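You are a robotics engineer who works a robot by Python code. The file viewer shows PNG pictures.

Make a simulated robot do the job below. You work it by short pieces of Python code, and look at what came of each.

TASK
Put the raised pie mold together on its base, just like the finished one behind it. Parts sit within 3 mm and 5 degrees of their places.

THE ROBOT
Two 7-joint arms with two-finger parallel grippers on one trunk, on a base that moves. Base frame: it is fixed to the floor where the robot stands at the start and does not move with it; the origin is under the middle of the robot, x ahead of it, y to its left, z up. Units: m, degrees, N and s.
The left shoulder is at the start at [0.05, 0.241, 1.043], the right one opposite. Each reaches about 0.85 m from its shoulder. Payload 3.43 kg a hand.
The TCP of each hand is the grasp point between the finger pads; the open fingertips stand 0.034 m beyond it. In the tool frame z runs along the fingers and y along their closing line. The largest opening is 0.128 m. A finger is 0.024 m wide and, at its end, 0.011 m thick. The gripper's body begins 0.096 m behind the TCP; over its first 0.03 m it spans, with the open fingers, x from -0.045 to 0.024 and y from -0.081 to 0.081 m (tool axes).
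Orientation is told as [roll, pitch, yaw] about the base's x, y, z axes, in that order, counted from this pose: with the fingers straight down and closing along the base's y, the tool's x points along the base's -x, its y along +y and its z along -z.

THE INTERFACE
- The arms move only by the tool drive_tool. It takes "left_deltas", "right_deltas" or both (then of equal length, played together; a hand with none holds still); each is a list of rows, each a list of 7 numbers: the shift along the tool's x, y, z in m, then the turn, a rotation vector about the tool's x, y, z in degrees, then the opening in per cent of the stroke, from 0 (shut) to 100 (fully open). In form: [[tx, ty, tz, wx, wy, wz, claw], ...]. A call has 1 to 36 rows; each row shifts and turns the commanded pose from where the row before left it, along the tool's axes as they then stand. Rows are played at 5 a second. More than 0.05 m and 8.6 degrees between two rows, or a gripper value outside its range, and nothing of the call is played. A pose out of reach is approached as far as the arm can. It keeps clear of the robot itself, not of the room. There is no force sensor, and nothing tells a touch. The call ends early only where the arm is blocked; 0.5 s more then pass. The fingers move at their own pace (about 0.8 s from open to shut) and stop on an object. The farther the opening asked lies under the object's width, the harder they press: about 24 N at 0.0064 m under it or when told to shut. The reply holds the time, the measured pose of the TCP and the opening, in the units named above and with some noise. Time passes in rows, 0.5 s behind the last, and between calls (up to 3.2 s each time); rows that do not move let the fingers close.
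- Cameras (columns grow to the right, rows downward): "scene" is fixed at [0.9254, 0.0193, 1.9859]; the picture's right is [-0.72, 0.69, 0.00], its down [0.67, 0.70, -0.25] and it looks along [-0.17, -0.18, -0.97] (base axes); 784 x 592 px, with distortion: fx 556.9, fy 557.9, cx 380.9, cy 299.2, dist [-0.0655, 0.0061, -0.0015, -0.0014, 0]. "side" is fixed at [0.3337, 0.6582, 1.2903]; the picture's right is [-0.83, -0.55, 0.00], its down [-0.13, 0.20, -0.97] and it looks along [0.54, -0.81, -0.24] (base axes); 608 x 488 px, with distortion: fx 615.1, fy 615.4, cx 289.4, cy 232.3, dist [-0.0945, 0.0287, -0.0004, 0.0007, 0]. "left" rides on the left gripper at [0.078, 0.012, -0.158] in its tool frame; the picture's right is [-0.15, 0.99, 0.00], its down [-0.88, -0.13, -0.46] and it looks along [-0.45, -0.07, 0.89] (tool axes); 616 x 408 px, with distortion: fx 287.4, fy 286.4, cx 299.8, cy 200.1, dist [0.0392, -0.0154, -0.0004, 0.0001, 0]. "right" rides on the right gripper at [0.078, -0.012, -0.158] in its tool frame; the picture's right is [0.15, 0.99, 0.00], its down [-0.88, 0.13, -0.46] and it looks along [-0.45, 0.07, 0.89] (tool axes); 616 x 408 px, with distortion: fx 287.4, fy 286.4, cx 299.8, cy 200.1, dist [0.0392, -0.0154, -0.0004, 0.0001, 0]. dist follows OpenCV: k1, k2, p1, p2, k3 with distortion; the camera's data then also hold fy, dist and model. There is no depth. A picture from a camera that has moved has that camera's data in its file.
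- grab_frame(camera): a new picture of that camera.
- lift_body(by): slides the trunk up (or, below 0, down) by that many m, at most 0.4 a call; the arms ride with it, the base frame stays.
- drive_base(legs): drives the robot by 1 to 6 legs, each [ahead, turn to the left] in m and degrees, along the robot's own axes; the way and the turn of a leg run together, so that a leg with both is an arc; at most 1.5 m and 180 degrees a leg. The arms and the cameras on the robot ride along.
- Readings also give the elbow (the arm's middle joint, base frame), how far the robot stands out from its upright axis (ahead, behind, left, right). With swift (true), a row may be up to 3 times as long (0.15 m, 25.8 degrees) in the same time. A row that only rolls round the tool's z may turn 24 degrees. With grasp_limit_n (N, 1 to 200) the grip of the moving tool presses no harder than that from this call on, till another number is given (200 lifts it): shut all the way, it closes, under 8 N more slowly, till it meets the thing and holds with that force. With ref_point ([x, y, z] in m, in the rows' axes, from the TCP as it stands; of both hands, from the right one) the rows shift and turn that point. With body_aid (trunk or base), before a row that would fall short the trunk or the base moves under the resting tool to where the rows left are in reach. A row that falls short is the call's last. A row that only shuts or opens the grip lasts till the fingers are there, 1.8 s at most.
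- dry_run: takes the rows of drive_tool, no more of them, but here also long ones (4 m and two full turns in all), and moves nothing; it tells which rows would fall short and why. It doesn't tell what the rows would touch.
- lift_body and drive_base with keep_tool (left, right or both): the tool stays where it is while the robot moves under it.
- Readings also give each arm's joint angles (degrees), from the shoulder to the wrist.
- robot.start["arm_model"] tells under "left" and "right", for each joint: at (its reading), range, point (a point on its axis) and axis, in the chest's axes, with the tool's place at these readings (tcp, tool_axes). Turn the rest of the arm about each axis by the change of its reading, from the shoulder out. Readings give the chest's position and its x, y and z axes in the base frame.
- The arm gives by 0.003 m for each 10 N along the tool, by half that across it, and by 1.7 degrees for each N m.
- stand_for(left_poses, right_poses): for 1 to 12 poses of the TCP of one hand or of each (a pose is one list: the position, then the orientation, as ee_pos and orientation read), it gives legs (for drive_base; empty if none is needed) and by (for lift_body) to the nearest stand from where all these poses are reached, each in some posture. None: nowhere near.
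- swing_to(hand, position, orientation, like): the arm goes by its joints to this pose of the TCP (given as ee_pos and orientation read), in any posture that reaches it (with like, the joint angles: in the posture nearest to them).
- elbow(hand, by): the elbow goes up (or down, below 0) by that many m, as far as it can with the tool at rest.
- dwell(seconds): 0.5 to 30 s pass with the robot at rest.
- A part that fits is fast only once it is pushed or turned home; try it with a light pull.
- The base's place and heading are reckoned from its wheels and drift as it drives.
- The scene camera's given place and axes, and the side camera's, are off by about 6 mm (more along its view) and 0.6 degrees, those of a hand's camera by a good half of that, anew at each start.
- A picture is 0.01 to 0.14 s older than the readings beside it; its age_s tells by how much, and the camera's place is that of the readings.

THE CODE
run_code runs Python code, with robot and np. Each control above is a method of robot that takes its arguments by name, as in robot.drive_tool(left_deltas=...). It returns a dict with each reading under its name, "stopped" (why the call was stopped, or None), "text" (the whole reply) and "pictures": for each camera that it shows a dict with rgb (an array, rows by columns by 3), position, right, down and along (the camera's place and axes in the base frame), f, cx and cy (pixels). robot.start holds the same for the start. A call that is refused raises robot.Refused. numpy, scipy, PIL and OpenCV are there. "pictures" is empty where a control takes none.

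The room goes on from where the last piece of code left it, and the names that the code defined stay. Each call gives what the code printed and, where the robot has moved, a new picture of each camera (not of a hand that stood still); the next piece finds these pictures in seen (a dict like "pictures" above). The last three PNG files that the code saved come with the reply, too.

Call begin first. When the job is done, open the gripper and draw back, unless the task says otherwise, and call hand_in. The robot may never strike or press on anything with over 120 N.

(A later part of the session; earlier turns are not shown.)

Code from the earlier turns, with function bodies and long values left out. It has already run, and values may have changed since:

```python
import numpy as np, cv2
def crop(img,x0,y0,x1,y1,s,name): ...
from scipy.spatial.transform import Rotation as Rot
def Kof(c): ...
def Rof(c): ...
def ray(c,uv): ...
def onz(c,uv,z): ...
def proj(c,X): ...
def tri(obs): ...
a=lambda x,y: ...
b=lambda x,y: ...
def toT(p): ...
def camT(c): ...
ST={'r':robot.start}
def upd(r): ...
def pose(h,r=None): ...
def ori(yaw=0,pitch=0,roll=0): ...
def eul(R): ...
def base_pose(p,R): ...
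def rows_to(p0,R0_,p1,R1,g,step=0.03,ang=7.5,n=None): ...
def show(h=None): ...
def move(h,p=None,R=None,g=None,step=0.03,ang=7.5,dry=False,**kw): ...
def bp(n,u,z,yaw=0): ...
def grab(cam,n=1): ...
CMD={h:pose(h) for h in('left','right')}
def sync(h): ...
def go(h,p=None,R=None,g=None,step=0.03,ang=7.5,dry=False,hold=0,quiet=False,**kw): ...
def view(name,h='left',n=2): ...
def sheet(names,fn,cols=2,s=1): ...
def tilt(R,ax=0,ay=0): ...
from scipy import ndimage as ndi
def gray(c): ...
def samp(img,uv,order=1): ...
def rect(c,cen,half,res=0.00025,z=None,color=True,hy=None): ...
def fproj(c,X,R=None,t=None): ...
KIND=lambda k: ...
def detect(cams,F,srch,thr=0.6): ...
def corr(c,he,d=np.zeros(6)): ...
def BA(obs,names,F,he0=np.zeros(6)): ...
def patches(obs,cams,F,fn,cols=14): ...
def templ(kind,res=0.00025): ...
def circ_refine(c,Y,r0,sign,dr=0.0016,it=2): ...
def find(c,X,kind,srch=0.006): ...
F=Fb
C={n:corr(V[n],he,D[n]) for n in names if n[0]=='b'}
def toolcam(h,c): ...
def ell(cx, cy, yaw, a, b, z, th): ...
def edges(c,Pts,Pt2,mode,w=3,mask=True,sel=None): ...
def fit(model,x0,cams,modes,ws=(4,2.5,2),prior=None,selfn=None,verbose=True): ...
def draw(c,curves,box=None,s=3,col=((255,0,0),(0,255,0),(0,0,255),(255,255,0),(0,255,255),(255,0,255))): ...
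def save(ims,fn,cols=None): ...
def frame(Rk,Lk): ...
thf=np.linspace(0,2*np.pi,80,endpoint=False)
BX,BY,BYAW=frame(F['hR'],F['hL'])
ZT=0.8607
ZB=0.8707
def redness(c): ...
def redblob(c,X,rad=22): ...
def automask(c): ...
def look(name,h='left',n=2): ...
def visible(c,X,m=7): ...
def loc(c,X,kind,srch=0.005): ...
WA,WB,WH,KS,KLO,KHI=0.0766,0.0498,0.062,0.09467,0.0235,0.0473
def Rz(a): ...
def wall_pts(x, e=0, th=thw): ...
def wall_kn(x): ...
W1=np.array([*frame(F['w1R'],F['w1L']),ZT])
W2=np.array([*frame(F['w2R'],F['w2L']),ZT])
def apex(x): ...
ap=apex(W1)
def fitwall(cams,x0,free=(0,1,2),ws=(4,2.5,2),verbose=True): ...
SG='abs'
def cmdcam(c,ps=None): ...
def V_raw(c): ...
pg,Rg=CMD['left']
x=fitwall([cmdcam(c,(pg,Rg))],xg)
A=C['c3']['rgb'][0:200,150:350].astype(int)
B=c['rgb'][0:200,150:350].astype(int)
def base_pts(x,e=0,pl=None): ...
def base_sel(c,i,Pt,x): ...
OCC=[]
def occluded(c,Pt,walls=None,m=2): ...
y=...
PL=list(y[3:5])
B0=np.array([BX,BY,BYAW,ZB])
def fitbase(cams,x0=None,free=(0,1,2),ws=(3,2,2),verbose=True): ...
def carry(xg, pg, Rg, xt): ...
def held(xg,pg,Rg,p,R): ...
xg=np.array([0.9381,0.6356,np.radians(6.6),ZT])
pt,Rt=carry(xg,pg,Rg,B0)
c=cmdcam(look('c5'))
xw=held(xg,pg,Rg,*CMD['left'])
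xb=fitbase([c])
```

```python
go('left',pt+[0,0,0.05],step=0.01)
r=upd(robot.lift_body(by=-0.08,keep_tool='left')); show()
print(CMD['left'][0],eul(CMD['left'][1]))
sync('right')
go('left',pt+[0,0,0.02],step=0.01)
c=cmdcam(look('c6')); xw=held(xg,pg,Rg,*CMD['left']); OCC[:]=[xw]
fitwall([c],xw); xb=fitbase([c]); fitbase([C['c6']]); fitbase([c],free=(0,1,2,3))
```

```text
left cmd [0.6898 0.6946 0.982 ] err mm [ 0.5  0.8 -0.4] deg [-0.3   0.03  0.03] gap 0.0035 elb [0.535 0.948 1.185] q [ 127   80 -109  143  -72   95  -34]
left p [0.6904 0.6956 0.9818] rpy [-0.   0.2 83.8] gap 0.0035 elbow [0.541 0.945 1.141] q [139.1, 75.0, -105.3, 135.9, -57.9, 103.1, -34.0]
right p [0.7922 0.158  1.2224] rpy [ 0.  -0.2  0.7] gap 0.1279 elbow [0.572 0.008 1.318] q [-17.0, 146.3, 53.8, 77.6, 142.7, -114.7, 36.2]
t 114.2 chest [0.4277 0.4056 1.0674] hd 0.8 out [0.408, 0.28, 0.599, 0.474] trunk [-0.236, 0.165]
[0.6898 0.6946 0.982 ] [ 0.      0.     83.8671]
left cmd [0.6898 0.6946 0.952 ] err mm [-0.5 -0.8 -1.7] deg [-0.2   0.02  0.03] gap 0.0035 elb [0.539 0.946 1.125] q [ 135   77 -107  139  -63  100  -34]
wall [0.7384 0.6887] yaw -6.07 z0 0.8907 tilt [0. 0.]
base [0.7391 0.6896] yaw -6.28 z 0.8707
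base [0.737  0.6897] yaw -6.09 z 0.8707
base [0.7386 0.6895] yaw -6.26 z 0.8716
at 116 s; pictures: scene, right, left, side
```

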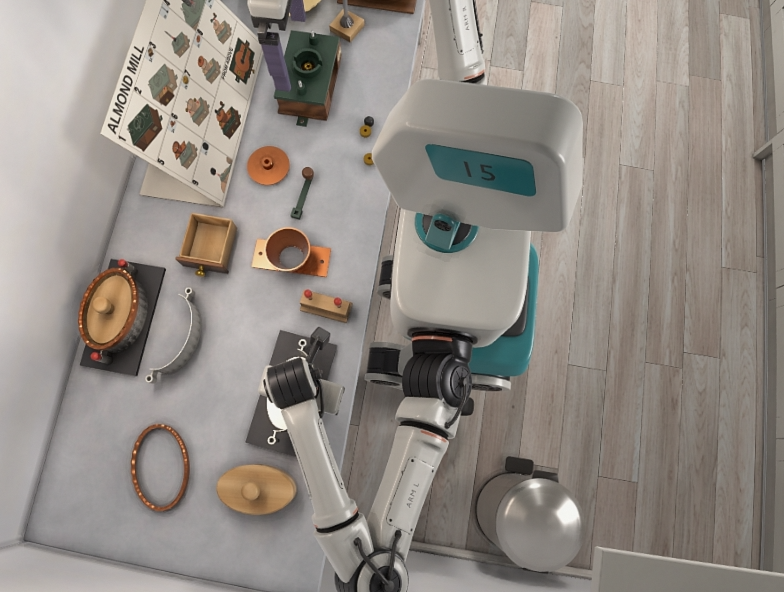

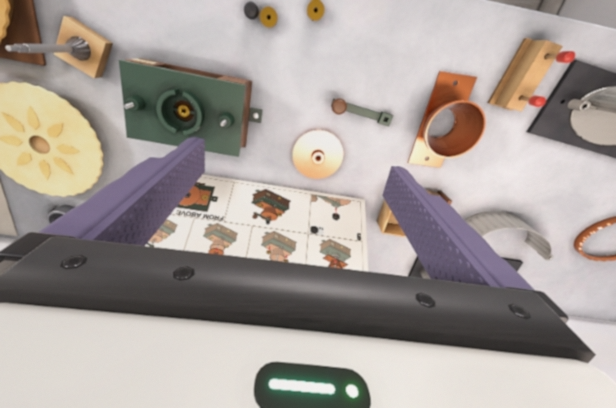

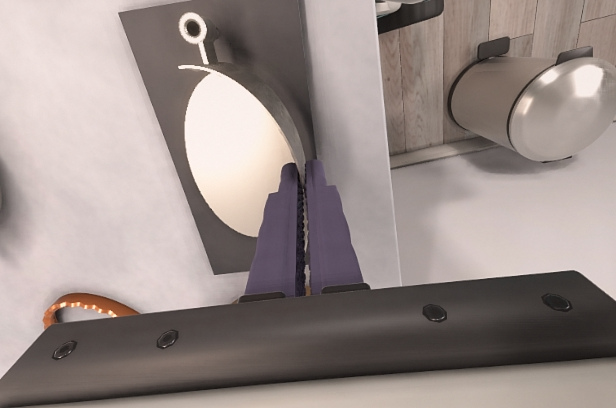

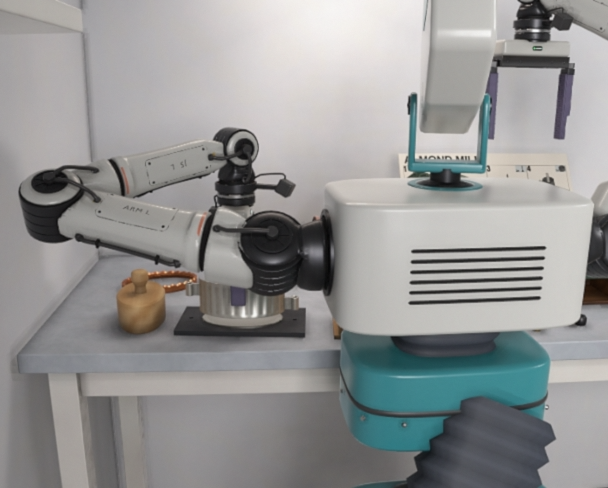

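```python
go('left',pt+[0,0.0005,0.005],step=0.005)
c=cmdcam(look('c7')); xw=held(xg,pg,Rg,*CMD['left']); OCC[:]=[xw]; print('held',xw[:2],np.degrees(xw[2]),xw[3])
fitwall([c],xw); xb=fitbase([c]); fitbase([C['c7']]); xb=fitbase([c],free=(0,1,2,3))
save([draw(c,wall_pts(xw)+base_pts(xb),box=(100,0,450,330),s=3)],'a.png')
```

```text
left cmd [0.6898 0.6951 0.937 ] err mm [-0.4  0.3 -1.4] deg [-0.3   0.03 -0.07] gap 0.0035 elb [0.533 0.95  1.12 ] q [ 133   78 -108  141  -66   98  -34]
held [0.7387 0.6897] -6.282873309642725 0.8757
wall [0.7386 0.6892] yaw -6.26 z0 0.8757 tilt [0. 0.]
base [0.7392 0.6897] yaw -6.23 z 0.8707
base [0.7387 0.6896] yaw -6.28 z 0.8707
base [0.7387 0.6895] yaw -6.22 z 0.8717
at 118 s; pictures: scene, left, side, a.png
```

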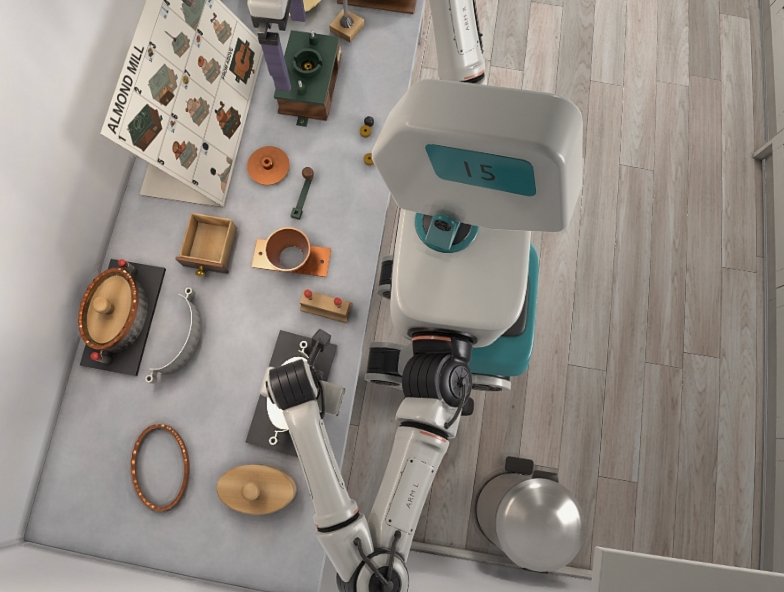

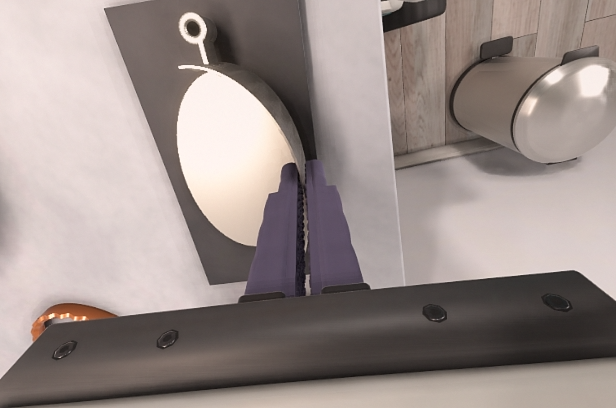

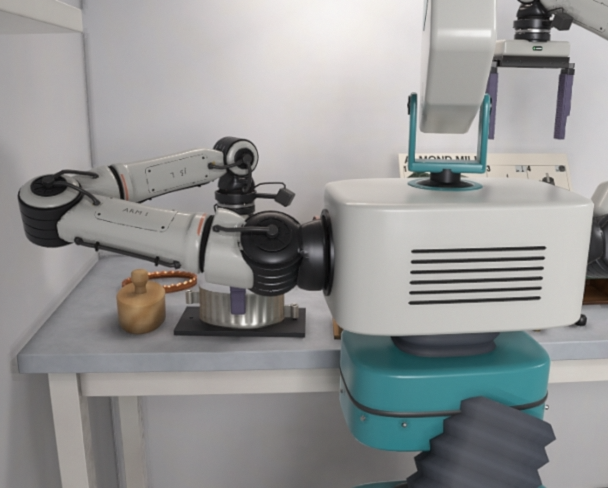

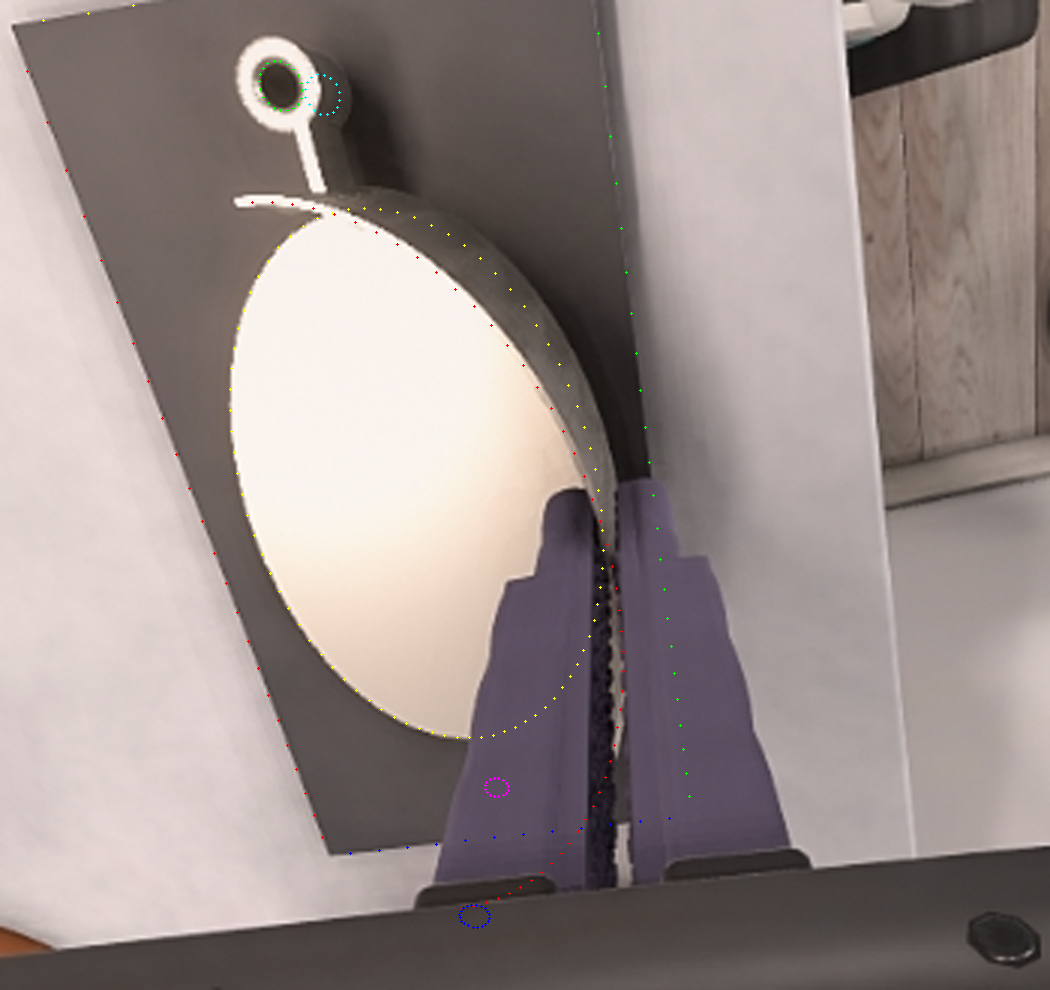

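```python
go('left',pt+[0,0.0005,0.0003],step=0.002,hold=1)
c=cmdcam(look('c8')); xw=held(xg,pg,Rg,*CMD['left']); OCC[:]=[xw]; print('held',xw[:2],np.degrees(xw[2]),xw[3])
fitwall([c],xw); xb=fitbase([c],free=(0,1,2,3))
go('left',g=6,hold=2); go('left',g=18,hold=2)
go('left',pt+[0.001,0.0005,0.06],step=0.012)
go('left',[0.74,0.69,1.0],ori(90),g=100)
OCC[:]=[B0]
look('d1')
go('left',[0.76,0.69,1.0],ori(170)); look('d2')
for n in('d1','d2'):
    c=C[n]; xb=fitbase([c]); xw=fitwall([c],B0)
    for k,X,Hh in zip('RL',wall_kn(B0),wall_kn(xb)):
        y=loc(c,X,'kn'); print(n,k,None if y is None else ((y-Hh)*1e3).round(2))
save([draw(C[n],wall_pts(B0)+base_pts(B0),s=3) for n in('d1','d2')],'a.png')
```

```text
left cmd [0.6898 0.6951 0.9323] err mm [-0.8  1.  -0.1] deg [-0.31 -0.07  0.03] gap 0.0035 elb [0.534 0.95  1.116] q [ 132   79 -108  141  -67   98  -34]
held [0.7387 0.6897] -6.282873309642725 0.871
wall [0.7384 0.6891] yaw -6.00 z0 0.8710 tilt [0. 0.]
base [0.7392 0.6893] yaw -6.28 z 0.8712
left cmd [0.6898 0.6951 0.9323] err mm [-0.9 -0.1 -1.5] deg [-0.3   0.03  0.03] gap 0.0069 elb [0.534 0.95  1.116] q [ 132   78 -108  141  -67   98  -34]
left cmd [0.6898 0.6951 0.9323] err mm [-0.9 -0.1 -1.5] deg [-0.3   0.03  0.03] gap 0.0229 elb [0.534 0.95  1.116] q [ 132   78 -108  141  -67   98  -34]
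left cmd [0.6908 0.6951 0.992 ] err mm [ 0.1  0.3 -1.8] deg [-0.31 -0.07  0.03] gap 0.0229 elb [0.543 0.944 1.14 ] q [ 137   75 -102  135  -57  105  -34]
left cmd [0.74 0.69 1.  ] err mm [-1.4 -0.3 -0.9] deg [-0.2 -0.   0.3] gap 0.1279 elb [0.573 0.929 1.162] q [ 136   67 -106  125  -60  102  -32]
left cmd [0.76 0.69 1.  ] err mm [-0.8 -0.6 -0.5] deg [-0.38  0.17  0.3 ] gap 0.1279 elb [0.569 0.919 1.18 ] q [ 143   64 -116  121  -60   98   44]
base [0.7386 0.6892] yaw -6.21 z 0.8707
wall [0.7378 0.6888] yaw -6.08 z0 0.8707 tilt [0. 0.]
d1 R [-0.69 -0.67  0.  ]
d1 L [-1.23 -0.33  0.  ]
base [0.7388 0.6896] yaw -6.18 z 0.8707
wall [0.7373 0.6892] yaw -5.69 z0 0.8707 tilt [0. 0.]
d2 R None
d2 L None
at 128 s; pictures: scene, left, side, a.png
```

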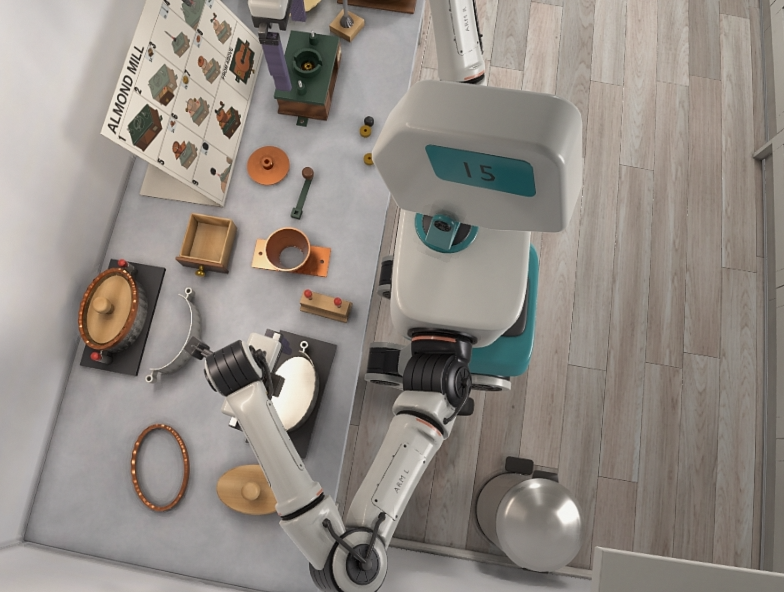

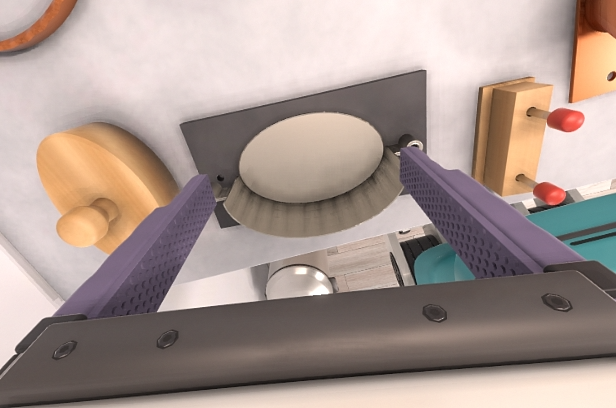

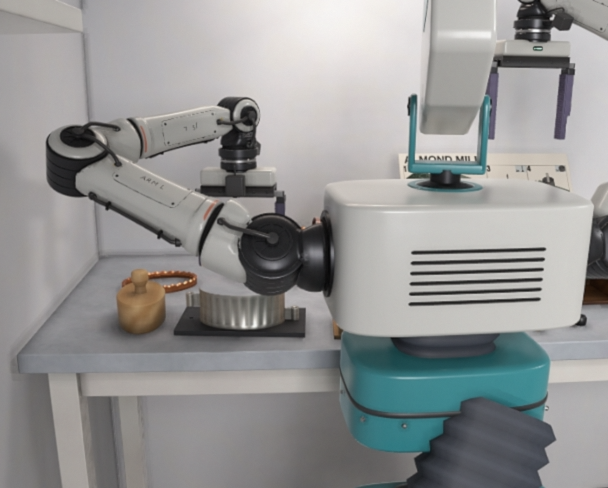

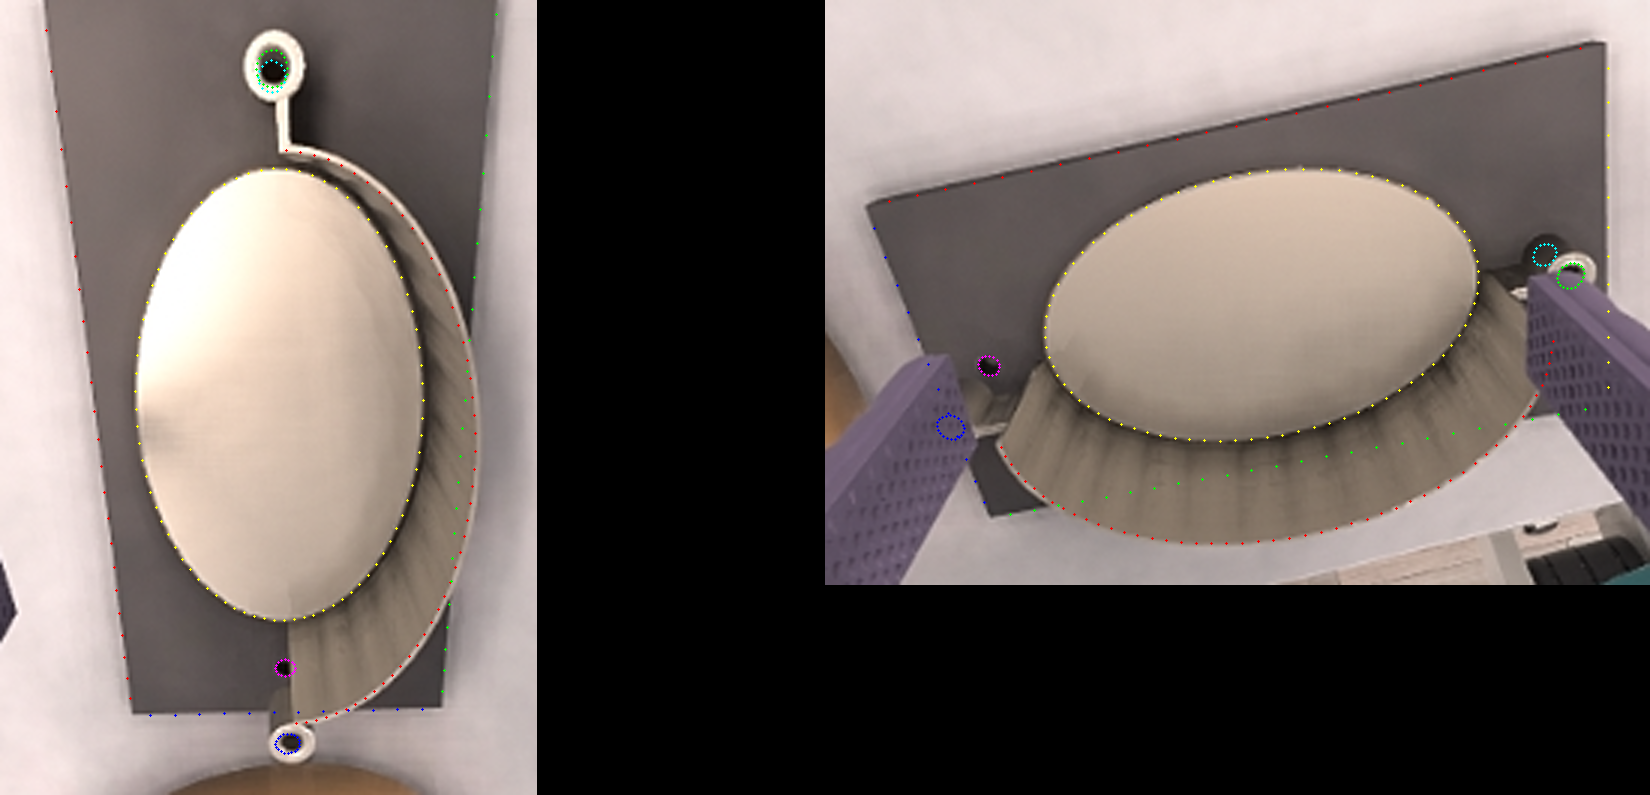

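```python
TC=toolcam('left',C['d1'])['position']
def over(X,z,yaw):
    R=ori(yaw); o=R@TC; return np.array([X[0]-o[0],X[1]-o[1],z]),R
def kcheck(c,xw,which=(0,1),B=None):
    xb=fitbase([c],verbose=False); out=[]
    for i in which:
        X=wall_kn(xw)[i]; y=loc(c,X,'kn')
        if y is None: continue
        hs=[k.mean(0) for k in base_pts(xb)[1:3]]; j=int(np.argmin([np.linalg.norm(h_[:2]-y[:2]) for h_ in hs]))
        print('  knuckle',['low','high'][i],'at','RL'[j],'off mm',((y-hs[j])[:2]*1e3).round(2),'base off',((xb-B0)[:2]*1e3).round(1))
go('left',*over(F['hL'],0.98,255)); c=look('d3'); kcheck(c,B0); fitwall([c],B0)
go('left',[0.76,0.69,1.0],ori(170))
go('left',*over(F['hR'],0.98,90)); c=look('d4'); kcheck(c,B0); fitwall([c],B0)
save([rect(C['d3'],wall_kn(B0)[1],0.015,0.00006)[0],rect(C['d4'],wall_kn(B0)[0],0.015,0.00006)[0]],'a.png')
```

```text
left cmd [0.7218 0.7123 0.98  ] err mm [-0.5 -0.4 -2.8] deg [-0.2  -0.36  0.  ] gap 0.1279 elb [0.535 0.94  1.151] q [ 150   73 -122  130  -61  100  129]
  knuckle low at R off mm [0.5  0.54] base off [0.5 0.5]
  knuckle high at L off mm [-1.39  1.05] base off [0.5 0.5]
wall [0.7382 0.6902] yaw -6.02 z0 0.8707 tilt [0. 0.]
left cmd [0.76 0.69 1.  ] err mm [-0.2  0.4 -2.5] deg [-0.2   0.03 -0.1 ] gap 0.1279 elb [0.574 0.921 1.173] q [ 140   64 -112  121  -60   99   44]
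left cmd [0.7363 0.6707 0.98  ] err mm [ 0.4 -0.7 -0.9] deg [-0.  -0.5  0. ] gap 0.1279 elb [0.583 0.923 1.158] q [ 132   66 -104  128  -61   99  -28]
  knuckle low at R off mm [-0.36 -0.  ] base off [-0.3 -0.4]
  knuckle high at L off mm [-1.09 -0.74] base off [-0.3 -0.4]
wall [0.738  0.6883] yaw -6.21 z0 0.8707 tilt [0. 0.]
at 137 s; pictures: scene, left, side, a.png
```

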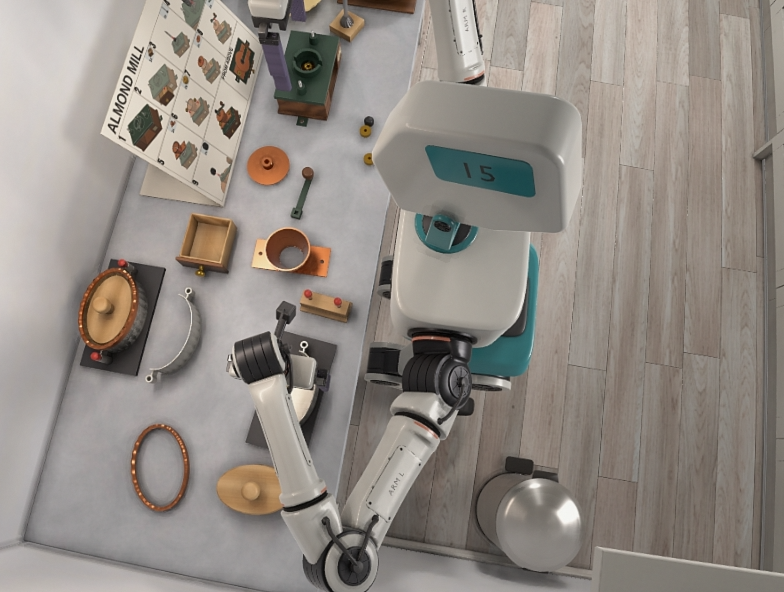

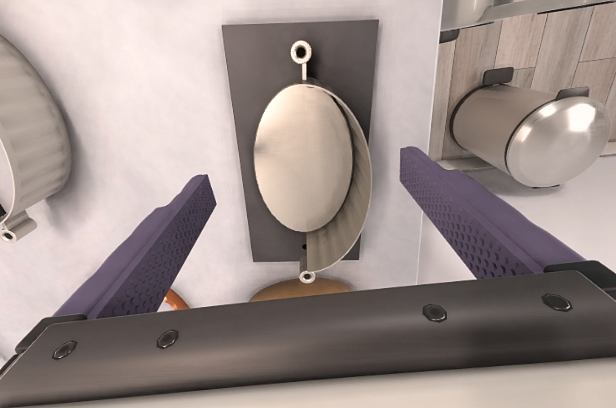

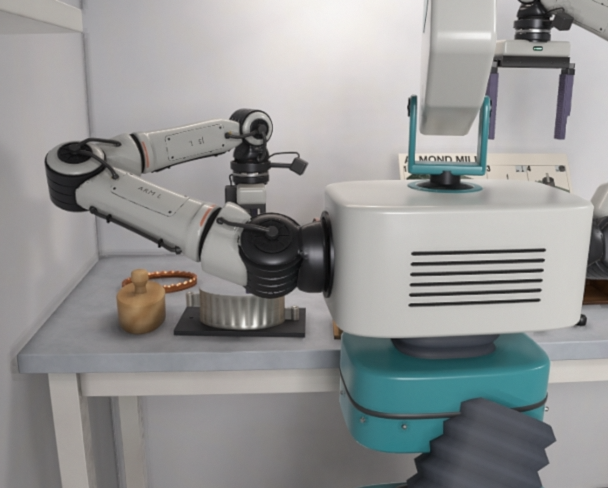

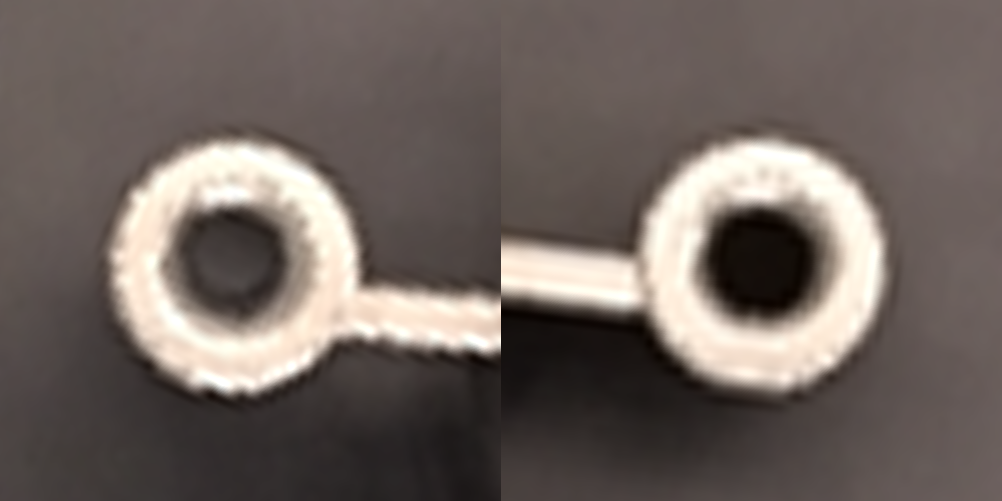

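```python
p2=pt+[0.0008,0.0005,0.0008]; R2=Rz(np.radians(-0.28))@Rt
go('left',p2+[0,0,0.05],R2,g=18); go('left',p2,step=0.01)
go('left',g=6,hold=1); go('left',g=0,hold=3)
def rel(name,x0):
    c=cmdcam(look(name)); OCC[:]=OTHER+[x0]
    xb=fitbase([c],free=(0,1,2,3),verbose=False); x=x0.copy(); x[3]=xb[3] if abs(x0[3]-ZB)<0.002 else x0[3]
    xw=fitwall([c],x,verbose=False); dy=(np.degrees(xw[2]-xb[2])+90)%180-90
    print(name,'wall-base mm',((xw-np.r_[xb,0,0])[:2]*1e3).round(2),'yaw %.2f'%dy,'base z %.4f'%xb[3]); return xw,xb
OTHER=[]
xw,xb=rel('d5',B0)
```

```text
left cmd [0.6906 0.6951 0.9828] err mm [-0.  -1.8 -3. ] deg [-0.22 -0.18  0.21] gap 0.023 elb [0.545 0.943 1.133] q [ 134   75 -100  135  -58  104  -34]
left cmd [0.6906 0.6951 0.9328] err mm [-0.1 -1.9 -1. ] deg [-0.21 -0.08  0.21] gap 0.023 elb [0.539 0.946 1.113] q [ 128   78 -103  140  -66   99  -34]
left cmd [0.6906 0.6951 0.9328] err mm [-0.1 -1.8 -1. ] deg [-0.22 -0.18  0.21] gap 0.0079 elb [0.539 0.946 1.113] q [ 128   78 -103  140  -66   99  -34]
left cmd [0.6906 0.6951 0.9328] err mm [-0.1 -1.8 -1.1] deg [-0.21 -0.08  0.21] gap 0.0034 elb [0.538 0.95  1.109] q [ 128   78 -103  140  -66   99  -34]
d5 wall-base mm [ 0.66 -0.97] yaw 0.18 base z 0.8718
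at 142 s; pictures: scene, left, side
```

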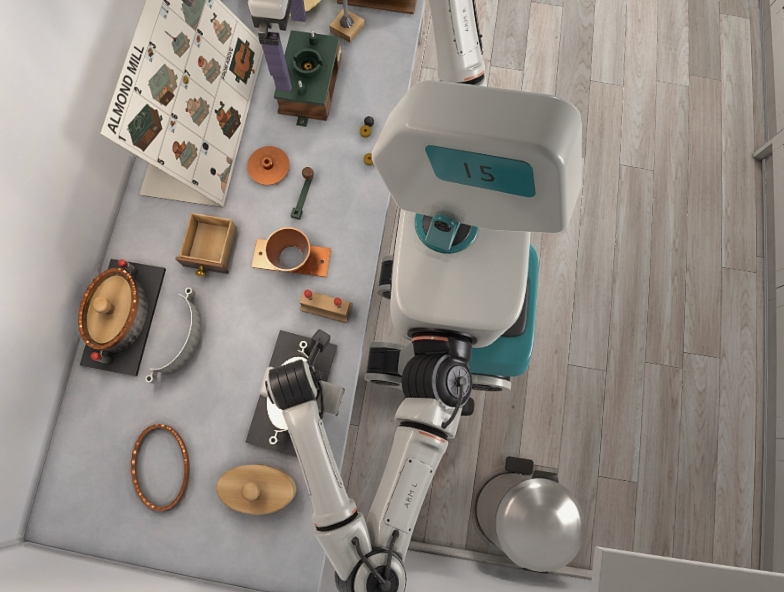

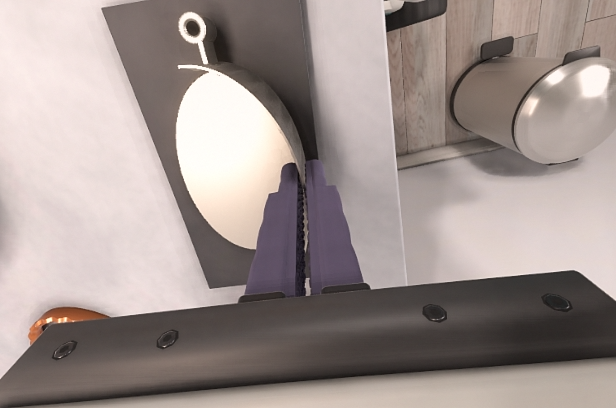

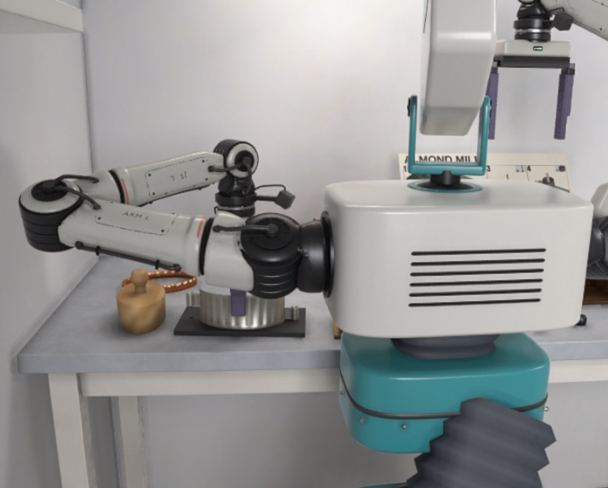

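```python
def kn_off(name,xw,xb,i=0):
    c=cmdcam(C[name]); y=loc(c,wall_kn(xw)[i],'kn'); hs=[k.mean(0) for k in base_pts(xb)[1:3]]; j=int(np.argmin([np.linalg.norm(h_[:2]-y[:2]) for h_ in hs])); print('   knuckle',i,'RL'[j],((y-hs[j])[:2]*1e3).round(2))
kn_off('d5',xw,xb)
p2=p2+[-0.0006,0.0007,0]; R2=Rz(np.radians(-0.15))@R2
go('left',p2+[0,0,0.0015],R2); go('left',p2)
xw,xb=rel('d6',B0); kn_off('d6',xw,xb)
```

```text
knuckle 0 R [ 1.27 -0.88]
left cmd [0.69   0.6958 0.9343] err mm [ 0.2 -0.3 -2.7] deg [-0.21 -0.08  0.36] gap 0.0034 elb [0.536 0.948 1.11 ] q [ 128   78 -103  140  -66   99  -34]
left cmd [0.69   0.6958 0.9328] err mm [-0.6 -0.3 -2.2] deg [-0.21 -0.08  0.36] gap 0.0034 elb [0.536 0.948 1.11 ] q [ 128   78 -103  140  -66   99  -34]
d6 wall-base mm [ 0.54 -0.28] yaw 0.21 base z 0.8718
   knuckle 0 R [ 1.13 -0.23]
at 144 s; pictures: scene, side
```

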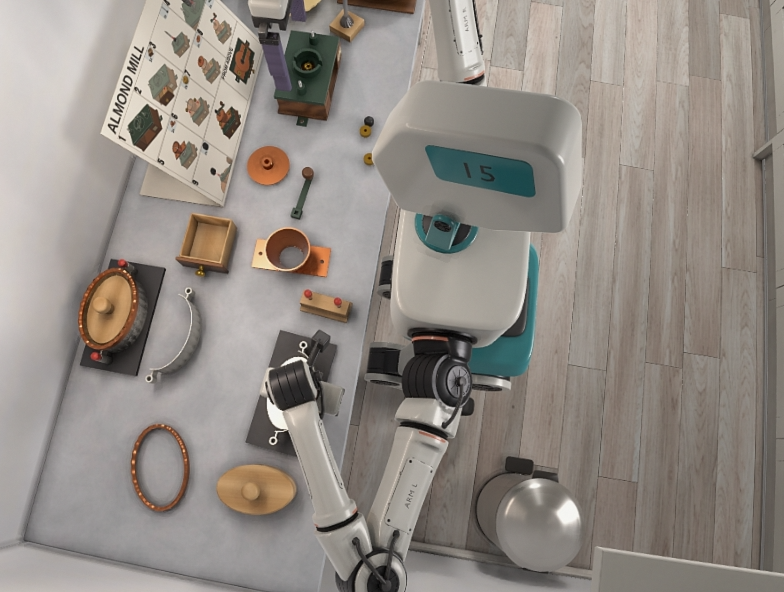

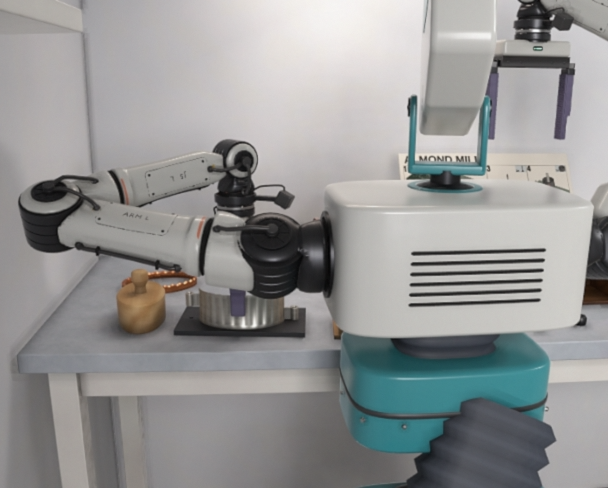

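```python
p2=p2+[-0.0005,0.0001,0]; R2=Rz(np.radians(-0.3))@R2
go('left',p2+[0,0,0.002],R2); go('left',p2)
xw,xb=rel('d7',B0); kn_off('d7',xw,xb)
```

```text
left cmd [0.6895 0.6959 0.9348] err mm [-0.3  0.6 -2.1] deg [-0.4   0.05  0.16] gap 0.0034 elb [0.536 0.947 1.114] q [ 129   79 -105  141  -67   99  -35]
left cmd [0.6895 0.6959 0.9328] err mm [ 0.6 -0.1 -0.4] deg [-0.3   0.04  0.16] gap 0.0034 elb [0.534 0.946 1.112] q [ 129   79 -105  141  -67   99  -35]
d7 wall-base mm [-0.35 -0.59] yaw -0.27 base z 0.8719
   knuckle 0 R [-0.57 -0.43]
at 145 s; pictures: scene, side
```

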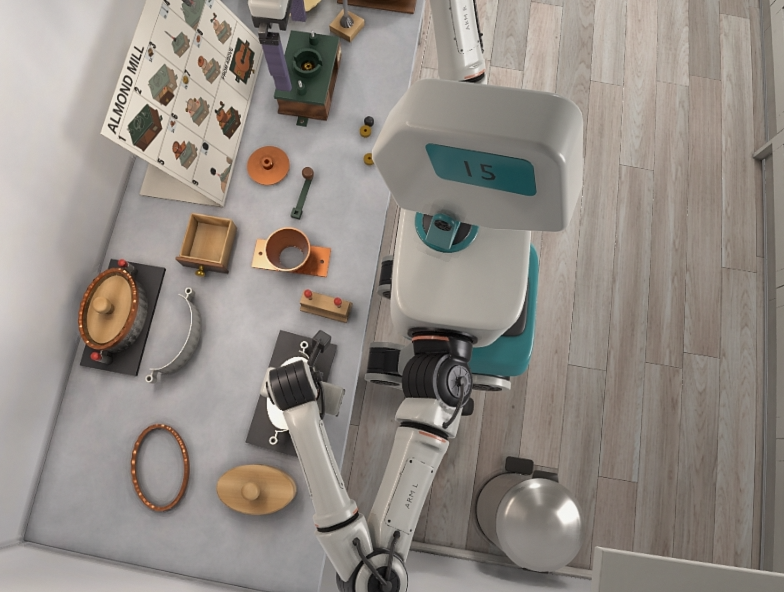

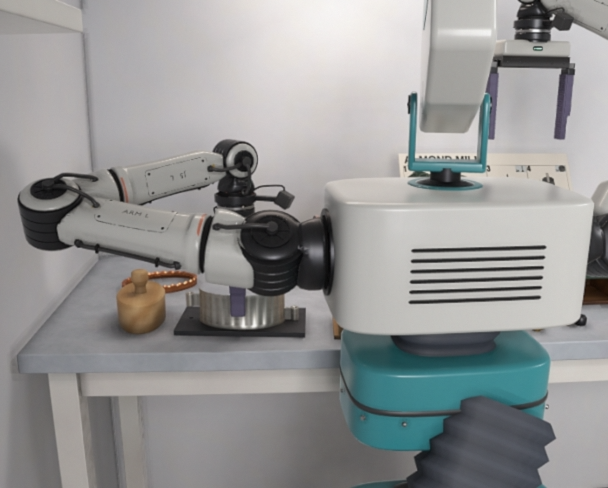

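```python
go('left',g=6,hold=2); go('left',g=18,hold=1)
go('left',p2+[0.001,0,0.06],step=0.012)
go('left',*over(F['hR'],0.985,90),g=100); OCC[:]=[B0]; c=look('d8'); kcheck(c,B0); fitwall([c],B0)
go('left',[0.80,0.72,0.985],tilt(ori(170),0,15)); c=look('d9')
ims=[]
for n,X,z0 in(('d9',wall_kn(B0)[1],ZB),('b7',F['w2L'],ZT),('b7',F['w1L'],ZT),('b1',F['w1L'],ZT)):
    cur=[ell(X[0],X[1],0,.0071,.0071,z0+z,thf[::3]) for z in(KHI,0.0255,0.0235)]
    u=fproj(C[n],X+[0,0,-.012])[0].astype(int); ims.append(draw(C[n],cur,box=(max(0,u[0]-25),u[1]-25,u[0]+25,u[1]+25),s=11))
save(ims,'a.png',2)
```

```text
left cmd [0.6895 0.6959 0.9328] err mm [ 0.7 -0.1 -0.4] deg [-0.3   0.04  0.16] gap 0.0065 elb [0.534 0.946 1.112] q [ 129   79 -105  141  -67   99  -35]
left cmd [0.6895 0.6959 0.9328] err mm [ 0.7 -0.1 -0.4] deg [-0.3   0.04  0.16] gap 0.0227 elb [0.534 0.946 1.112] q [ 129   79 -105  141  -67   99  -35]
left cmd [0.6905 0.6959 0.9928] err mm [-0.5 -0.5 -0.7] deg [-0.4   0.05  0.16] gap 0.0227 elb [0.547 0.943 1.133] q [134  75 -98 134 -57 106 -34]
left cmd [0.7363 0.6707 0.985 ] err mm [ 1.  -0.8 -0.3] deg [-0.4 -0.2  0.2] gap 0.128 elb [0.584 0.923 1.16 ] q [ 132   65 -103  128  -61   99  -28]
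  knuckle low at R off mm [-0.48  0.36] base off [-0.6  1.2]
  knuckle high at L off mm [ 0.18 -1.11] base off [-0.6  1.2]
wall [0.7384 0.69  ] yaw -6.56 z0 0.8707 tilt [0. 0.]
left cmd [0.8   0.72  0.985] err mm [-1.3 -1.3 -1.9] deg [ 0.03 -0.18  0.13] gap 0.128 elb [0.619 0.896 1.189] q [ 132   56 -118  101  -57  105   31]
at 154 s; pictures: scene, left, side, a.png
```

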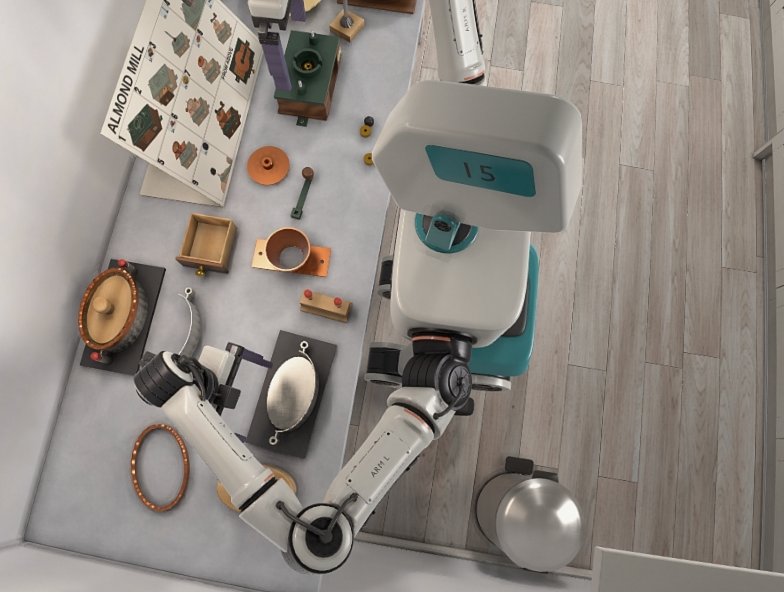

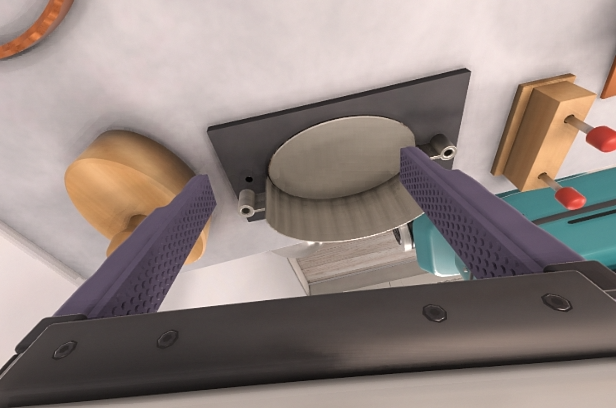

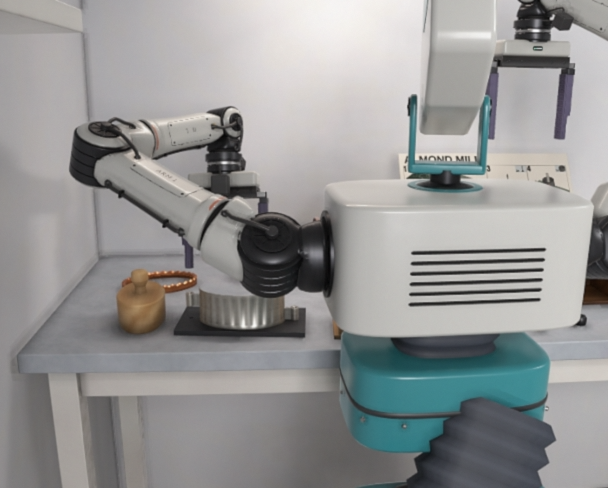

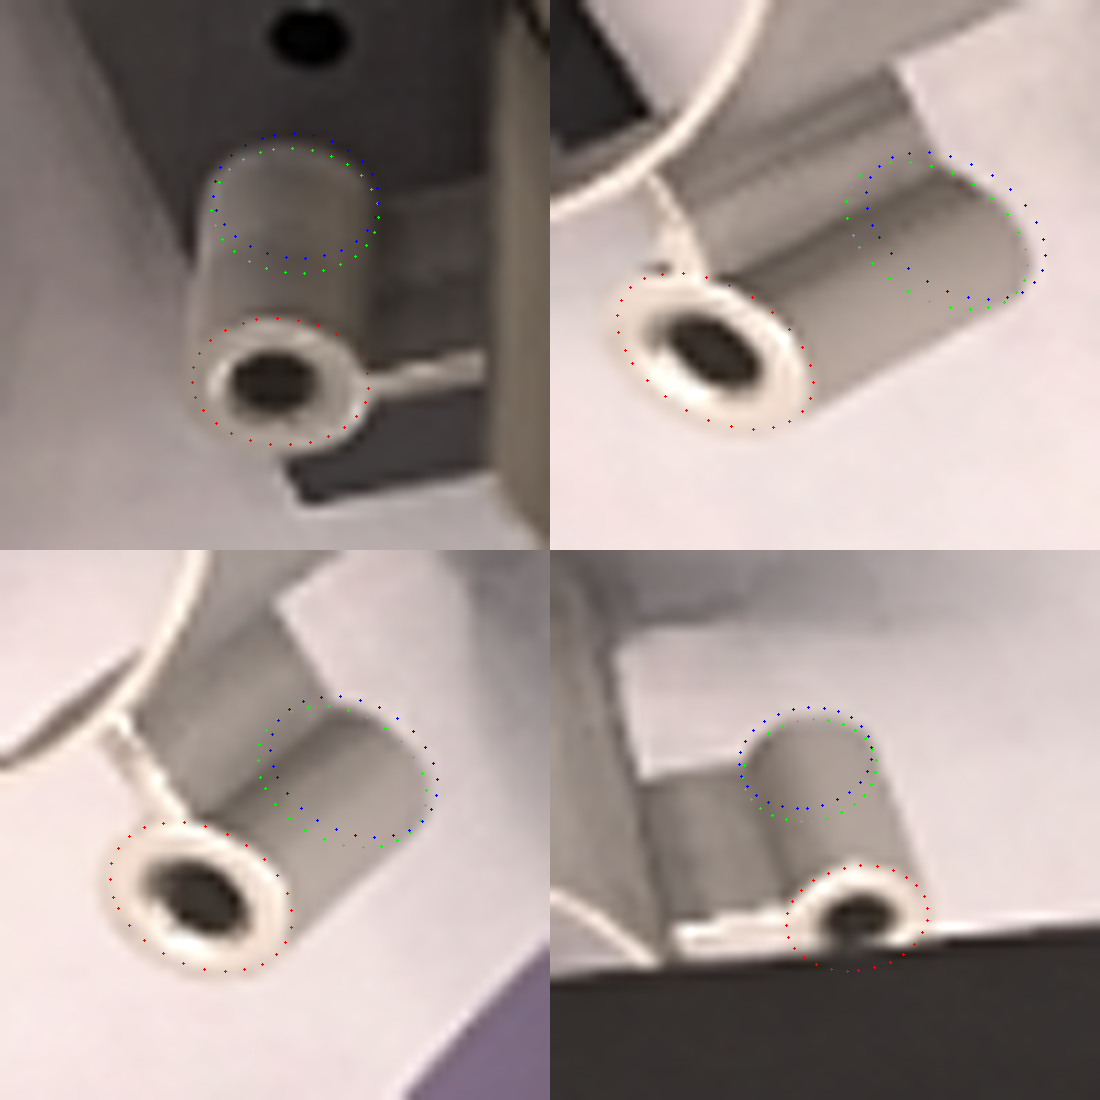

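```python
ap=apex(W2); R=ori(90+np.degrees(W2[2]))
go('left',[0.88,0.66,1.03],ori(120),g=25)
go('left',[ap[0],ap[1],0.985],R)
c=look('e1'); x=fitwall([c],W2); print('was',W2[:2],np.degrees(W2[2]))
assert np.linalg.norm(x[:2]-W2[:2])<0.003 and loc(c,F['w2R'],'kn') is not None
go('left',[ap[0],ap[1],0.95],step=0.012)
c=look('e2'); x=fitwall([cmdcam(c)],W2)
save([draw(c,wall_pts(W2),box=(100,0,450,330),s=2)],'a.png')
```

```text
left cmd [0.88 0.66 1.03] err mm [ 0.3 -0.2 -1.7] deg [ 0.1  -0.17  0.1 ] gap 0.0321 elb [0.658 0.854 1.201] q [ 128   45 -106   92  -64  100  -15]
left cmd [0.9478 0.6205 0.985 ] err mm [ 0.1 -1.5 -1.2] deg [-0.17  0.23 -0.39] gap 0.0321 elb [0.716 0.806 1.179] q [ 116   33 -104   78  -69   96  -56]
wall [0.999  0.6124] yaw -8.39 z0 0.8607 tilt [0. 0.]
was [0.9975 0.6135] -8.006199711074887
left cmd [0.9478 0.6205 0.95  ] err mm [ 0.1 -0.5 -1.7] deg [-0.28  0.14 -0.09] gap 0.0321 elb [0.719 0.813 1.166] q [ 113   35 -104   81  -71   92  -55]
wall [0.998  0.6139] yaw -7.51 z0 0.8607 tilt [0. 0.]
at 160 s; pictures: scene, left, side, a.png
```

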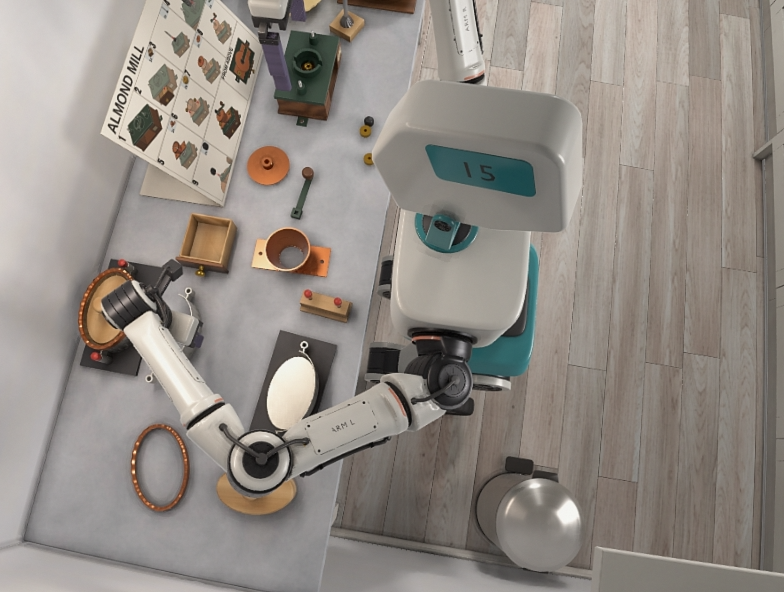

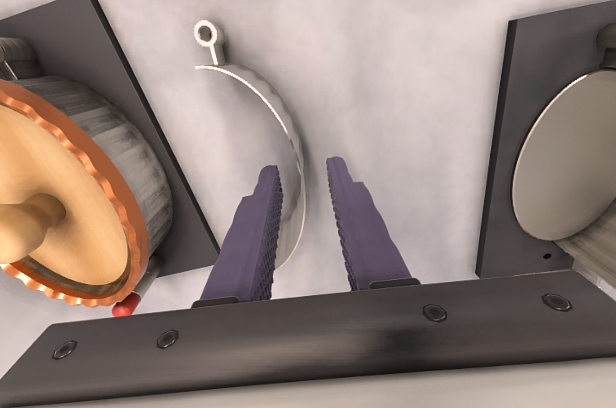

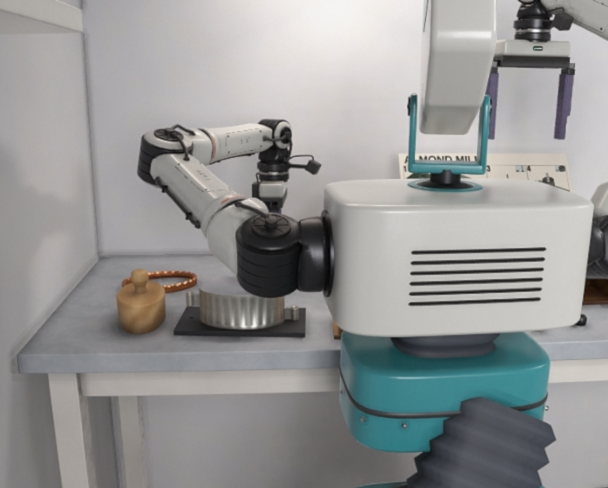

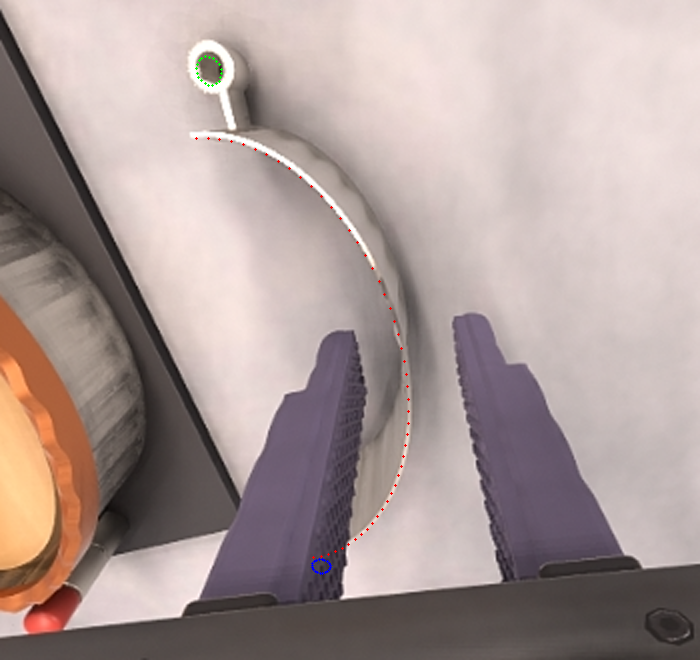

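```python
go('left',[ap[0],ap[1]+0.0005,0.923],step=0.01)
go('left',g=7,hold=2); go('left',g=0,hold=3)
c=look('e3'); pg,Rg=CMD['left']
xg=fitwall([cmdcam(c)],W2); fitwall([cmdcam(c)],W2,free=(0,1,2,3)); fitwall([c],W2)
print(loc(cmdcam(c),wall_kn(xg)[0],'kn'),wall_kn(xg)[0])
assert 0.002<ST['r']['left_finger_gap']<0.006
go('left',pg+[0,0,0.01],step=0.005); go('left',pg+[-0.03,0.01,0.07],step=0.02)
go('left',[0.87,0.66,1.025],ori(172),step=0.02)
go('left',[0.86,0.68,1.025],ori(263.7))
c=look('e4'); print(loc(cmdcam(c,(pg,Rg)),wall_kn(xg)[0],'kn'))
```

```text
left cmd [0.9478 0.621  0.923 ] err mm [-1.  -0.9 -1.5] deg [-0.28  0.14  0.01] gap 0.0321 elb [0.72  0.814 1.156] q [ 111   36 -105   83  -73   90  -54]
left cmd [0.9478 0.621  0.923 ] err mm [-1.  -0.9 -1.5] deg [-0.28  0.14  0.01] gap 0.0099 elb [0.72  0.814 1.156] q [ 111   36 -105   83  -73   90  -54]
left cmd [0.9478 0.621  0.923 ] err mm [-1.  -0.8 -1. ] deg [-0.3   0.04  0.01] gap 0.0036 elb [0.719 0.816 1.157] q [ 112   36 -106   83  -72   89  -54]
wall [0.997  0.6132] yaw -8.53 z0 0.8607 tilt [0. 0.]
wall [0.9971 0.6132] yaw -8.61 z0 0.8610 tilt [0. 0.]
wall [0.9973 0.6127] yaw -8.56 z0 0.8607 tilt [0. 0.]
[0.9833 0.5199 0.8842] [0.983  0.5196 0.8842]
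left cmd [0.9478 0.621  0.933 ] err mm [ 0.2 -0.3 -1.3] deg [-0.27  0.24  0.01] gap 0.0036 elb [0.719 0.815 1.16 ] q [ 112   35 -106   82  -72   90  -54]
left cmd [0.9178 0.631  0.993 ] err mm [-0.3 -0.1  0.3] deg [-0.03 -0.2   0.01] gap 0.0036 elb [0.695 0.831 1.181] q [ 119   39 -103   87  -68   97  -52]
left cmd [0.87  0.66  1.025] err mm [-0.2  0.  -0.7] deg [-0.03 -0.2   0.2 ] gap 0.0036 elb [0.646 0.858 1.218] q [ 133   45 -113   95  -60   96   37]
left cmd [0.86  0.68  1.025] err mm [ 0.1  0.6 -0.9] deg [ 0.09 -0.11 -0.  ] gap 0.0036 elb [0.621 0.863 1.235] q [ 142   46 -124   98  -57   92  124]
[0.9835 0.5199 0.8842]
at 172 s; pictures: scene, left, side
```

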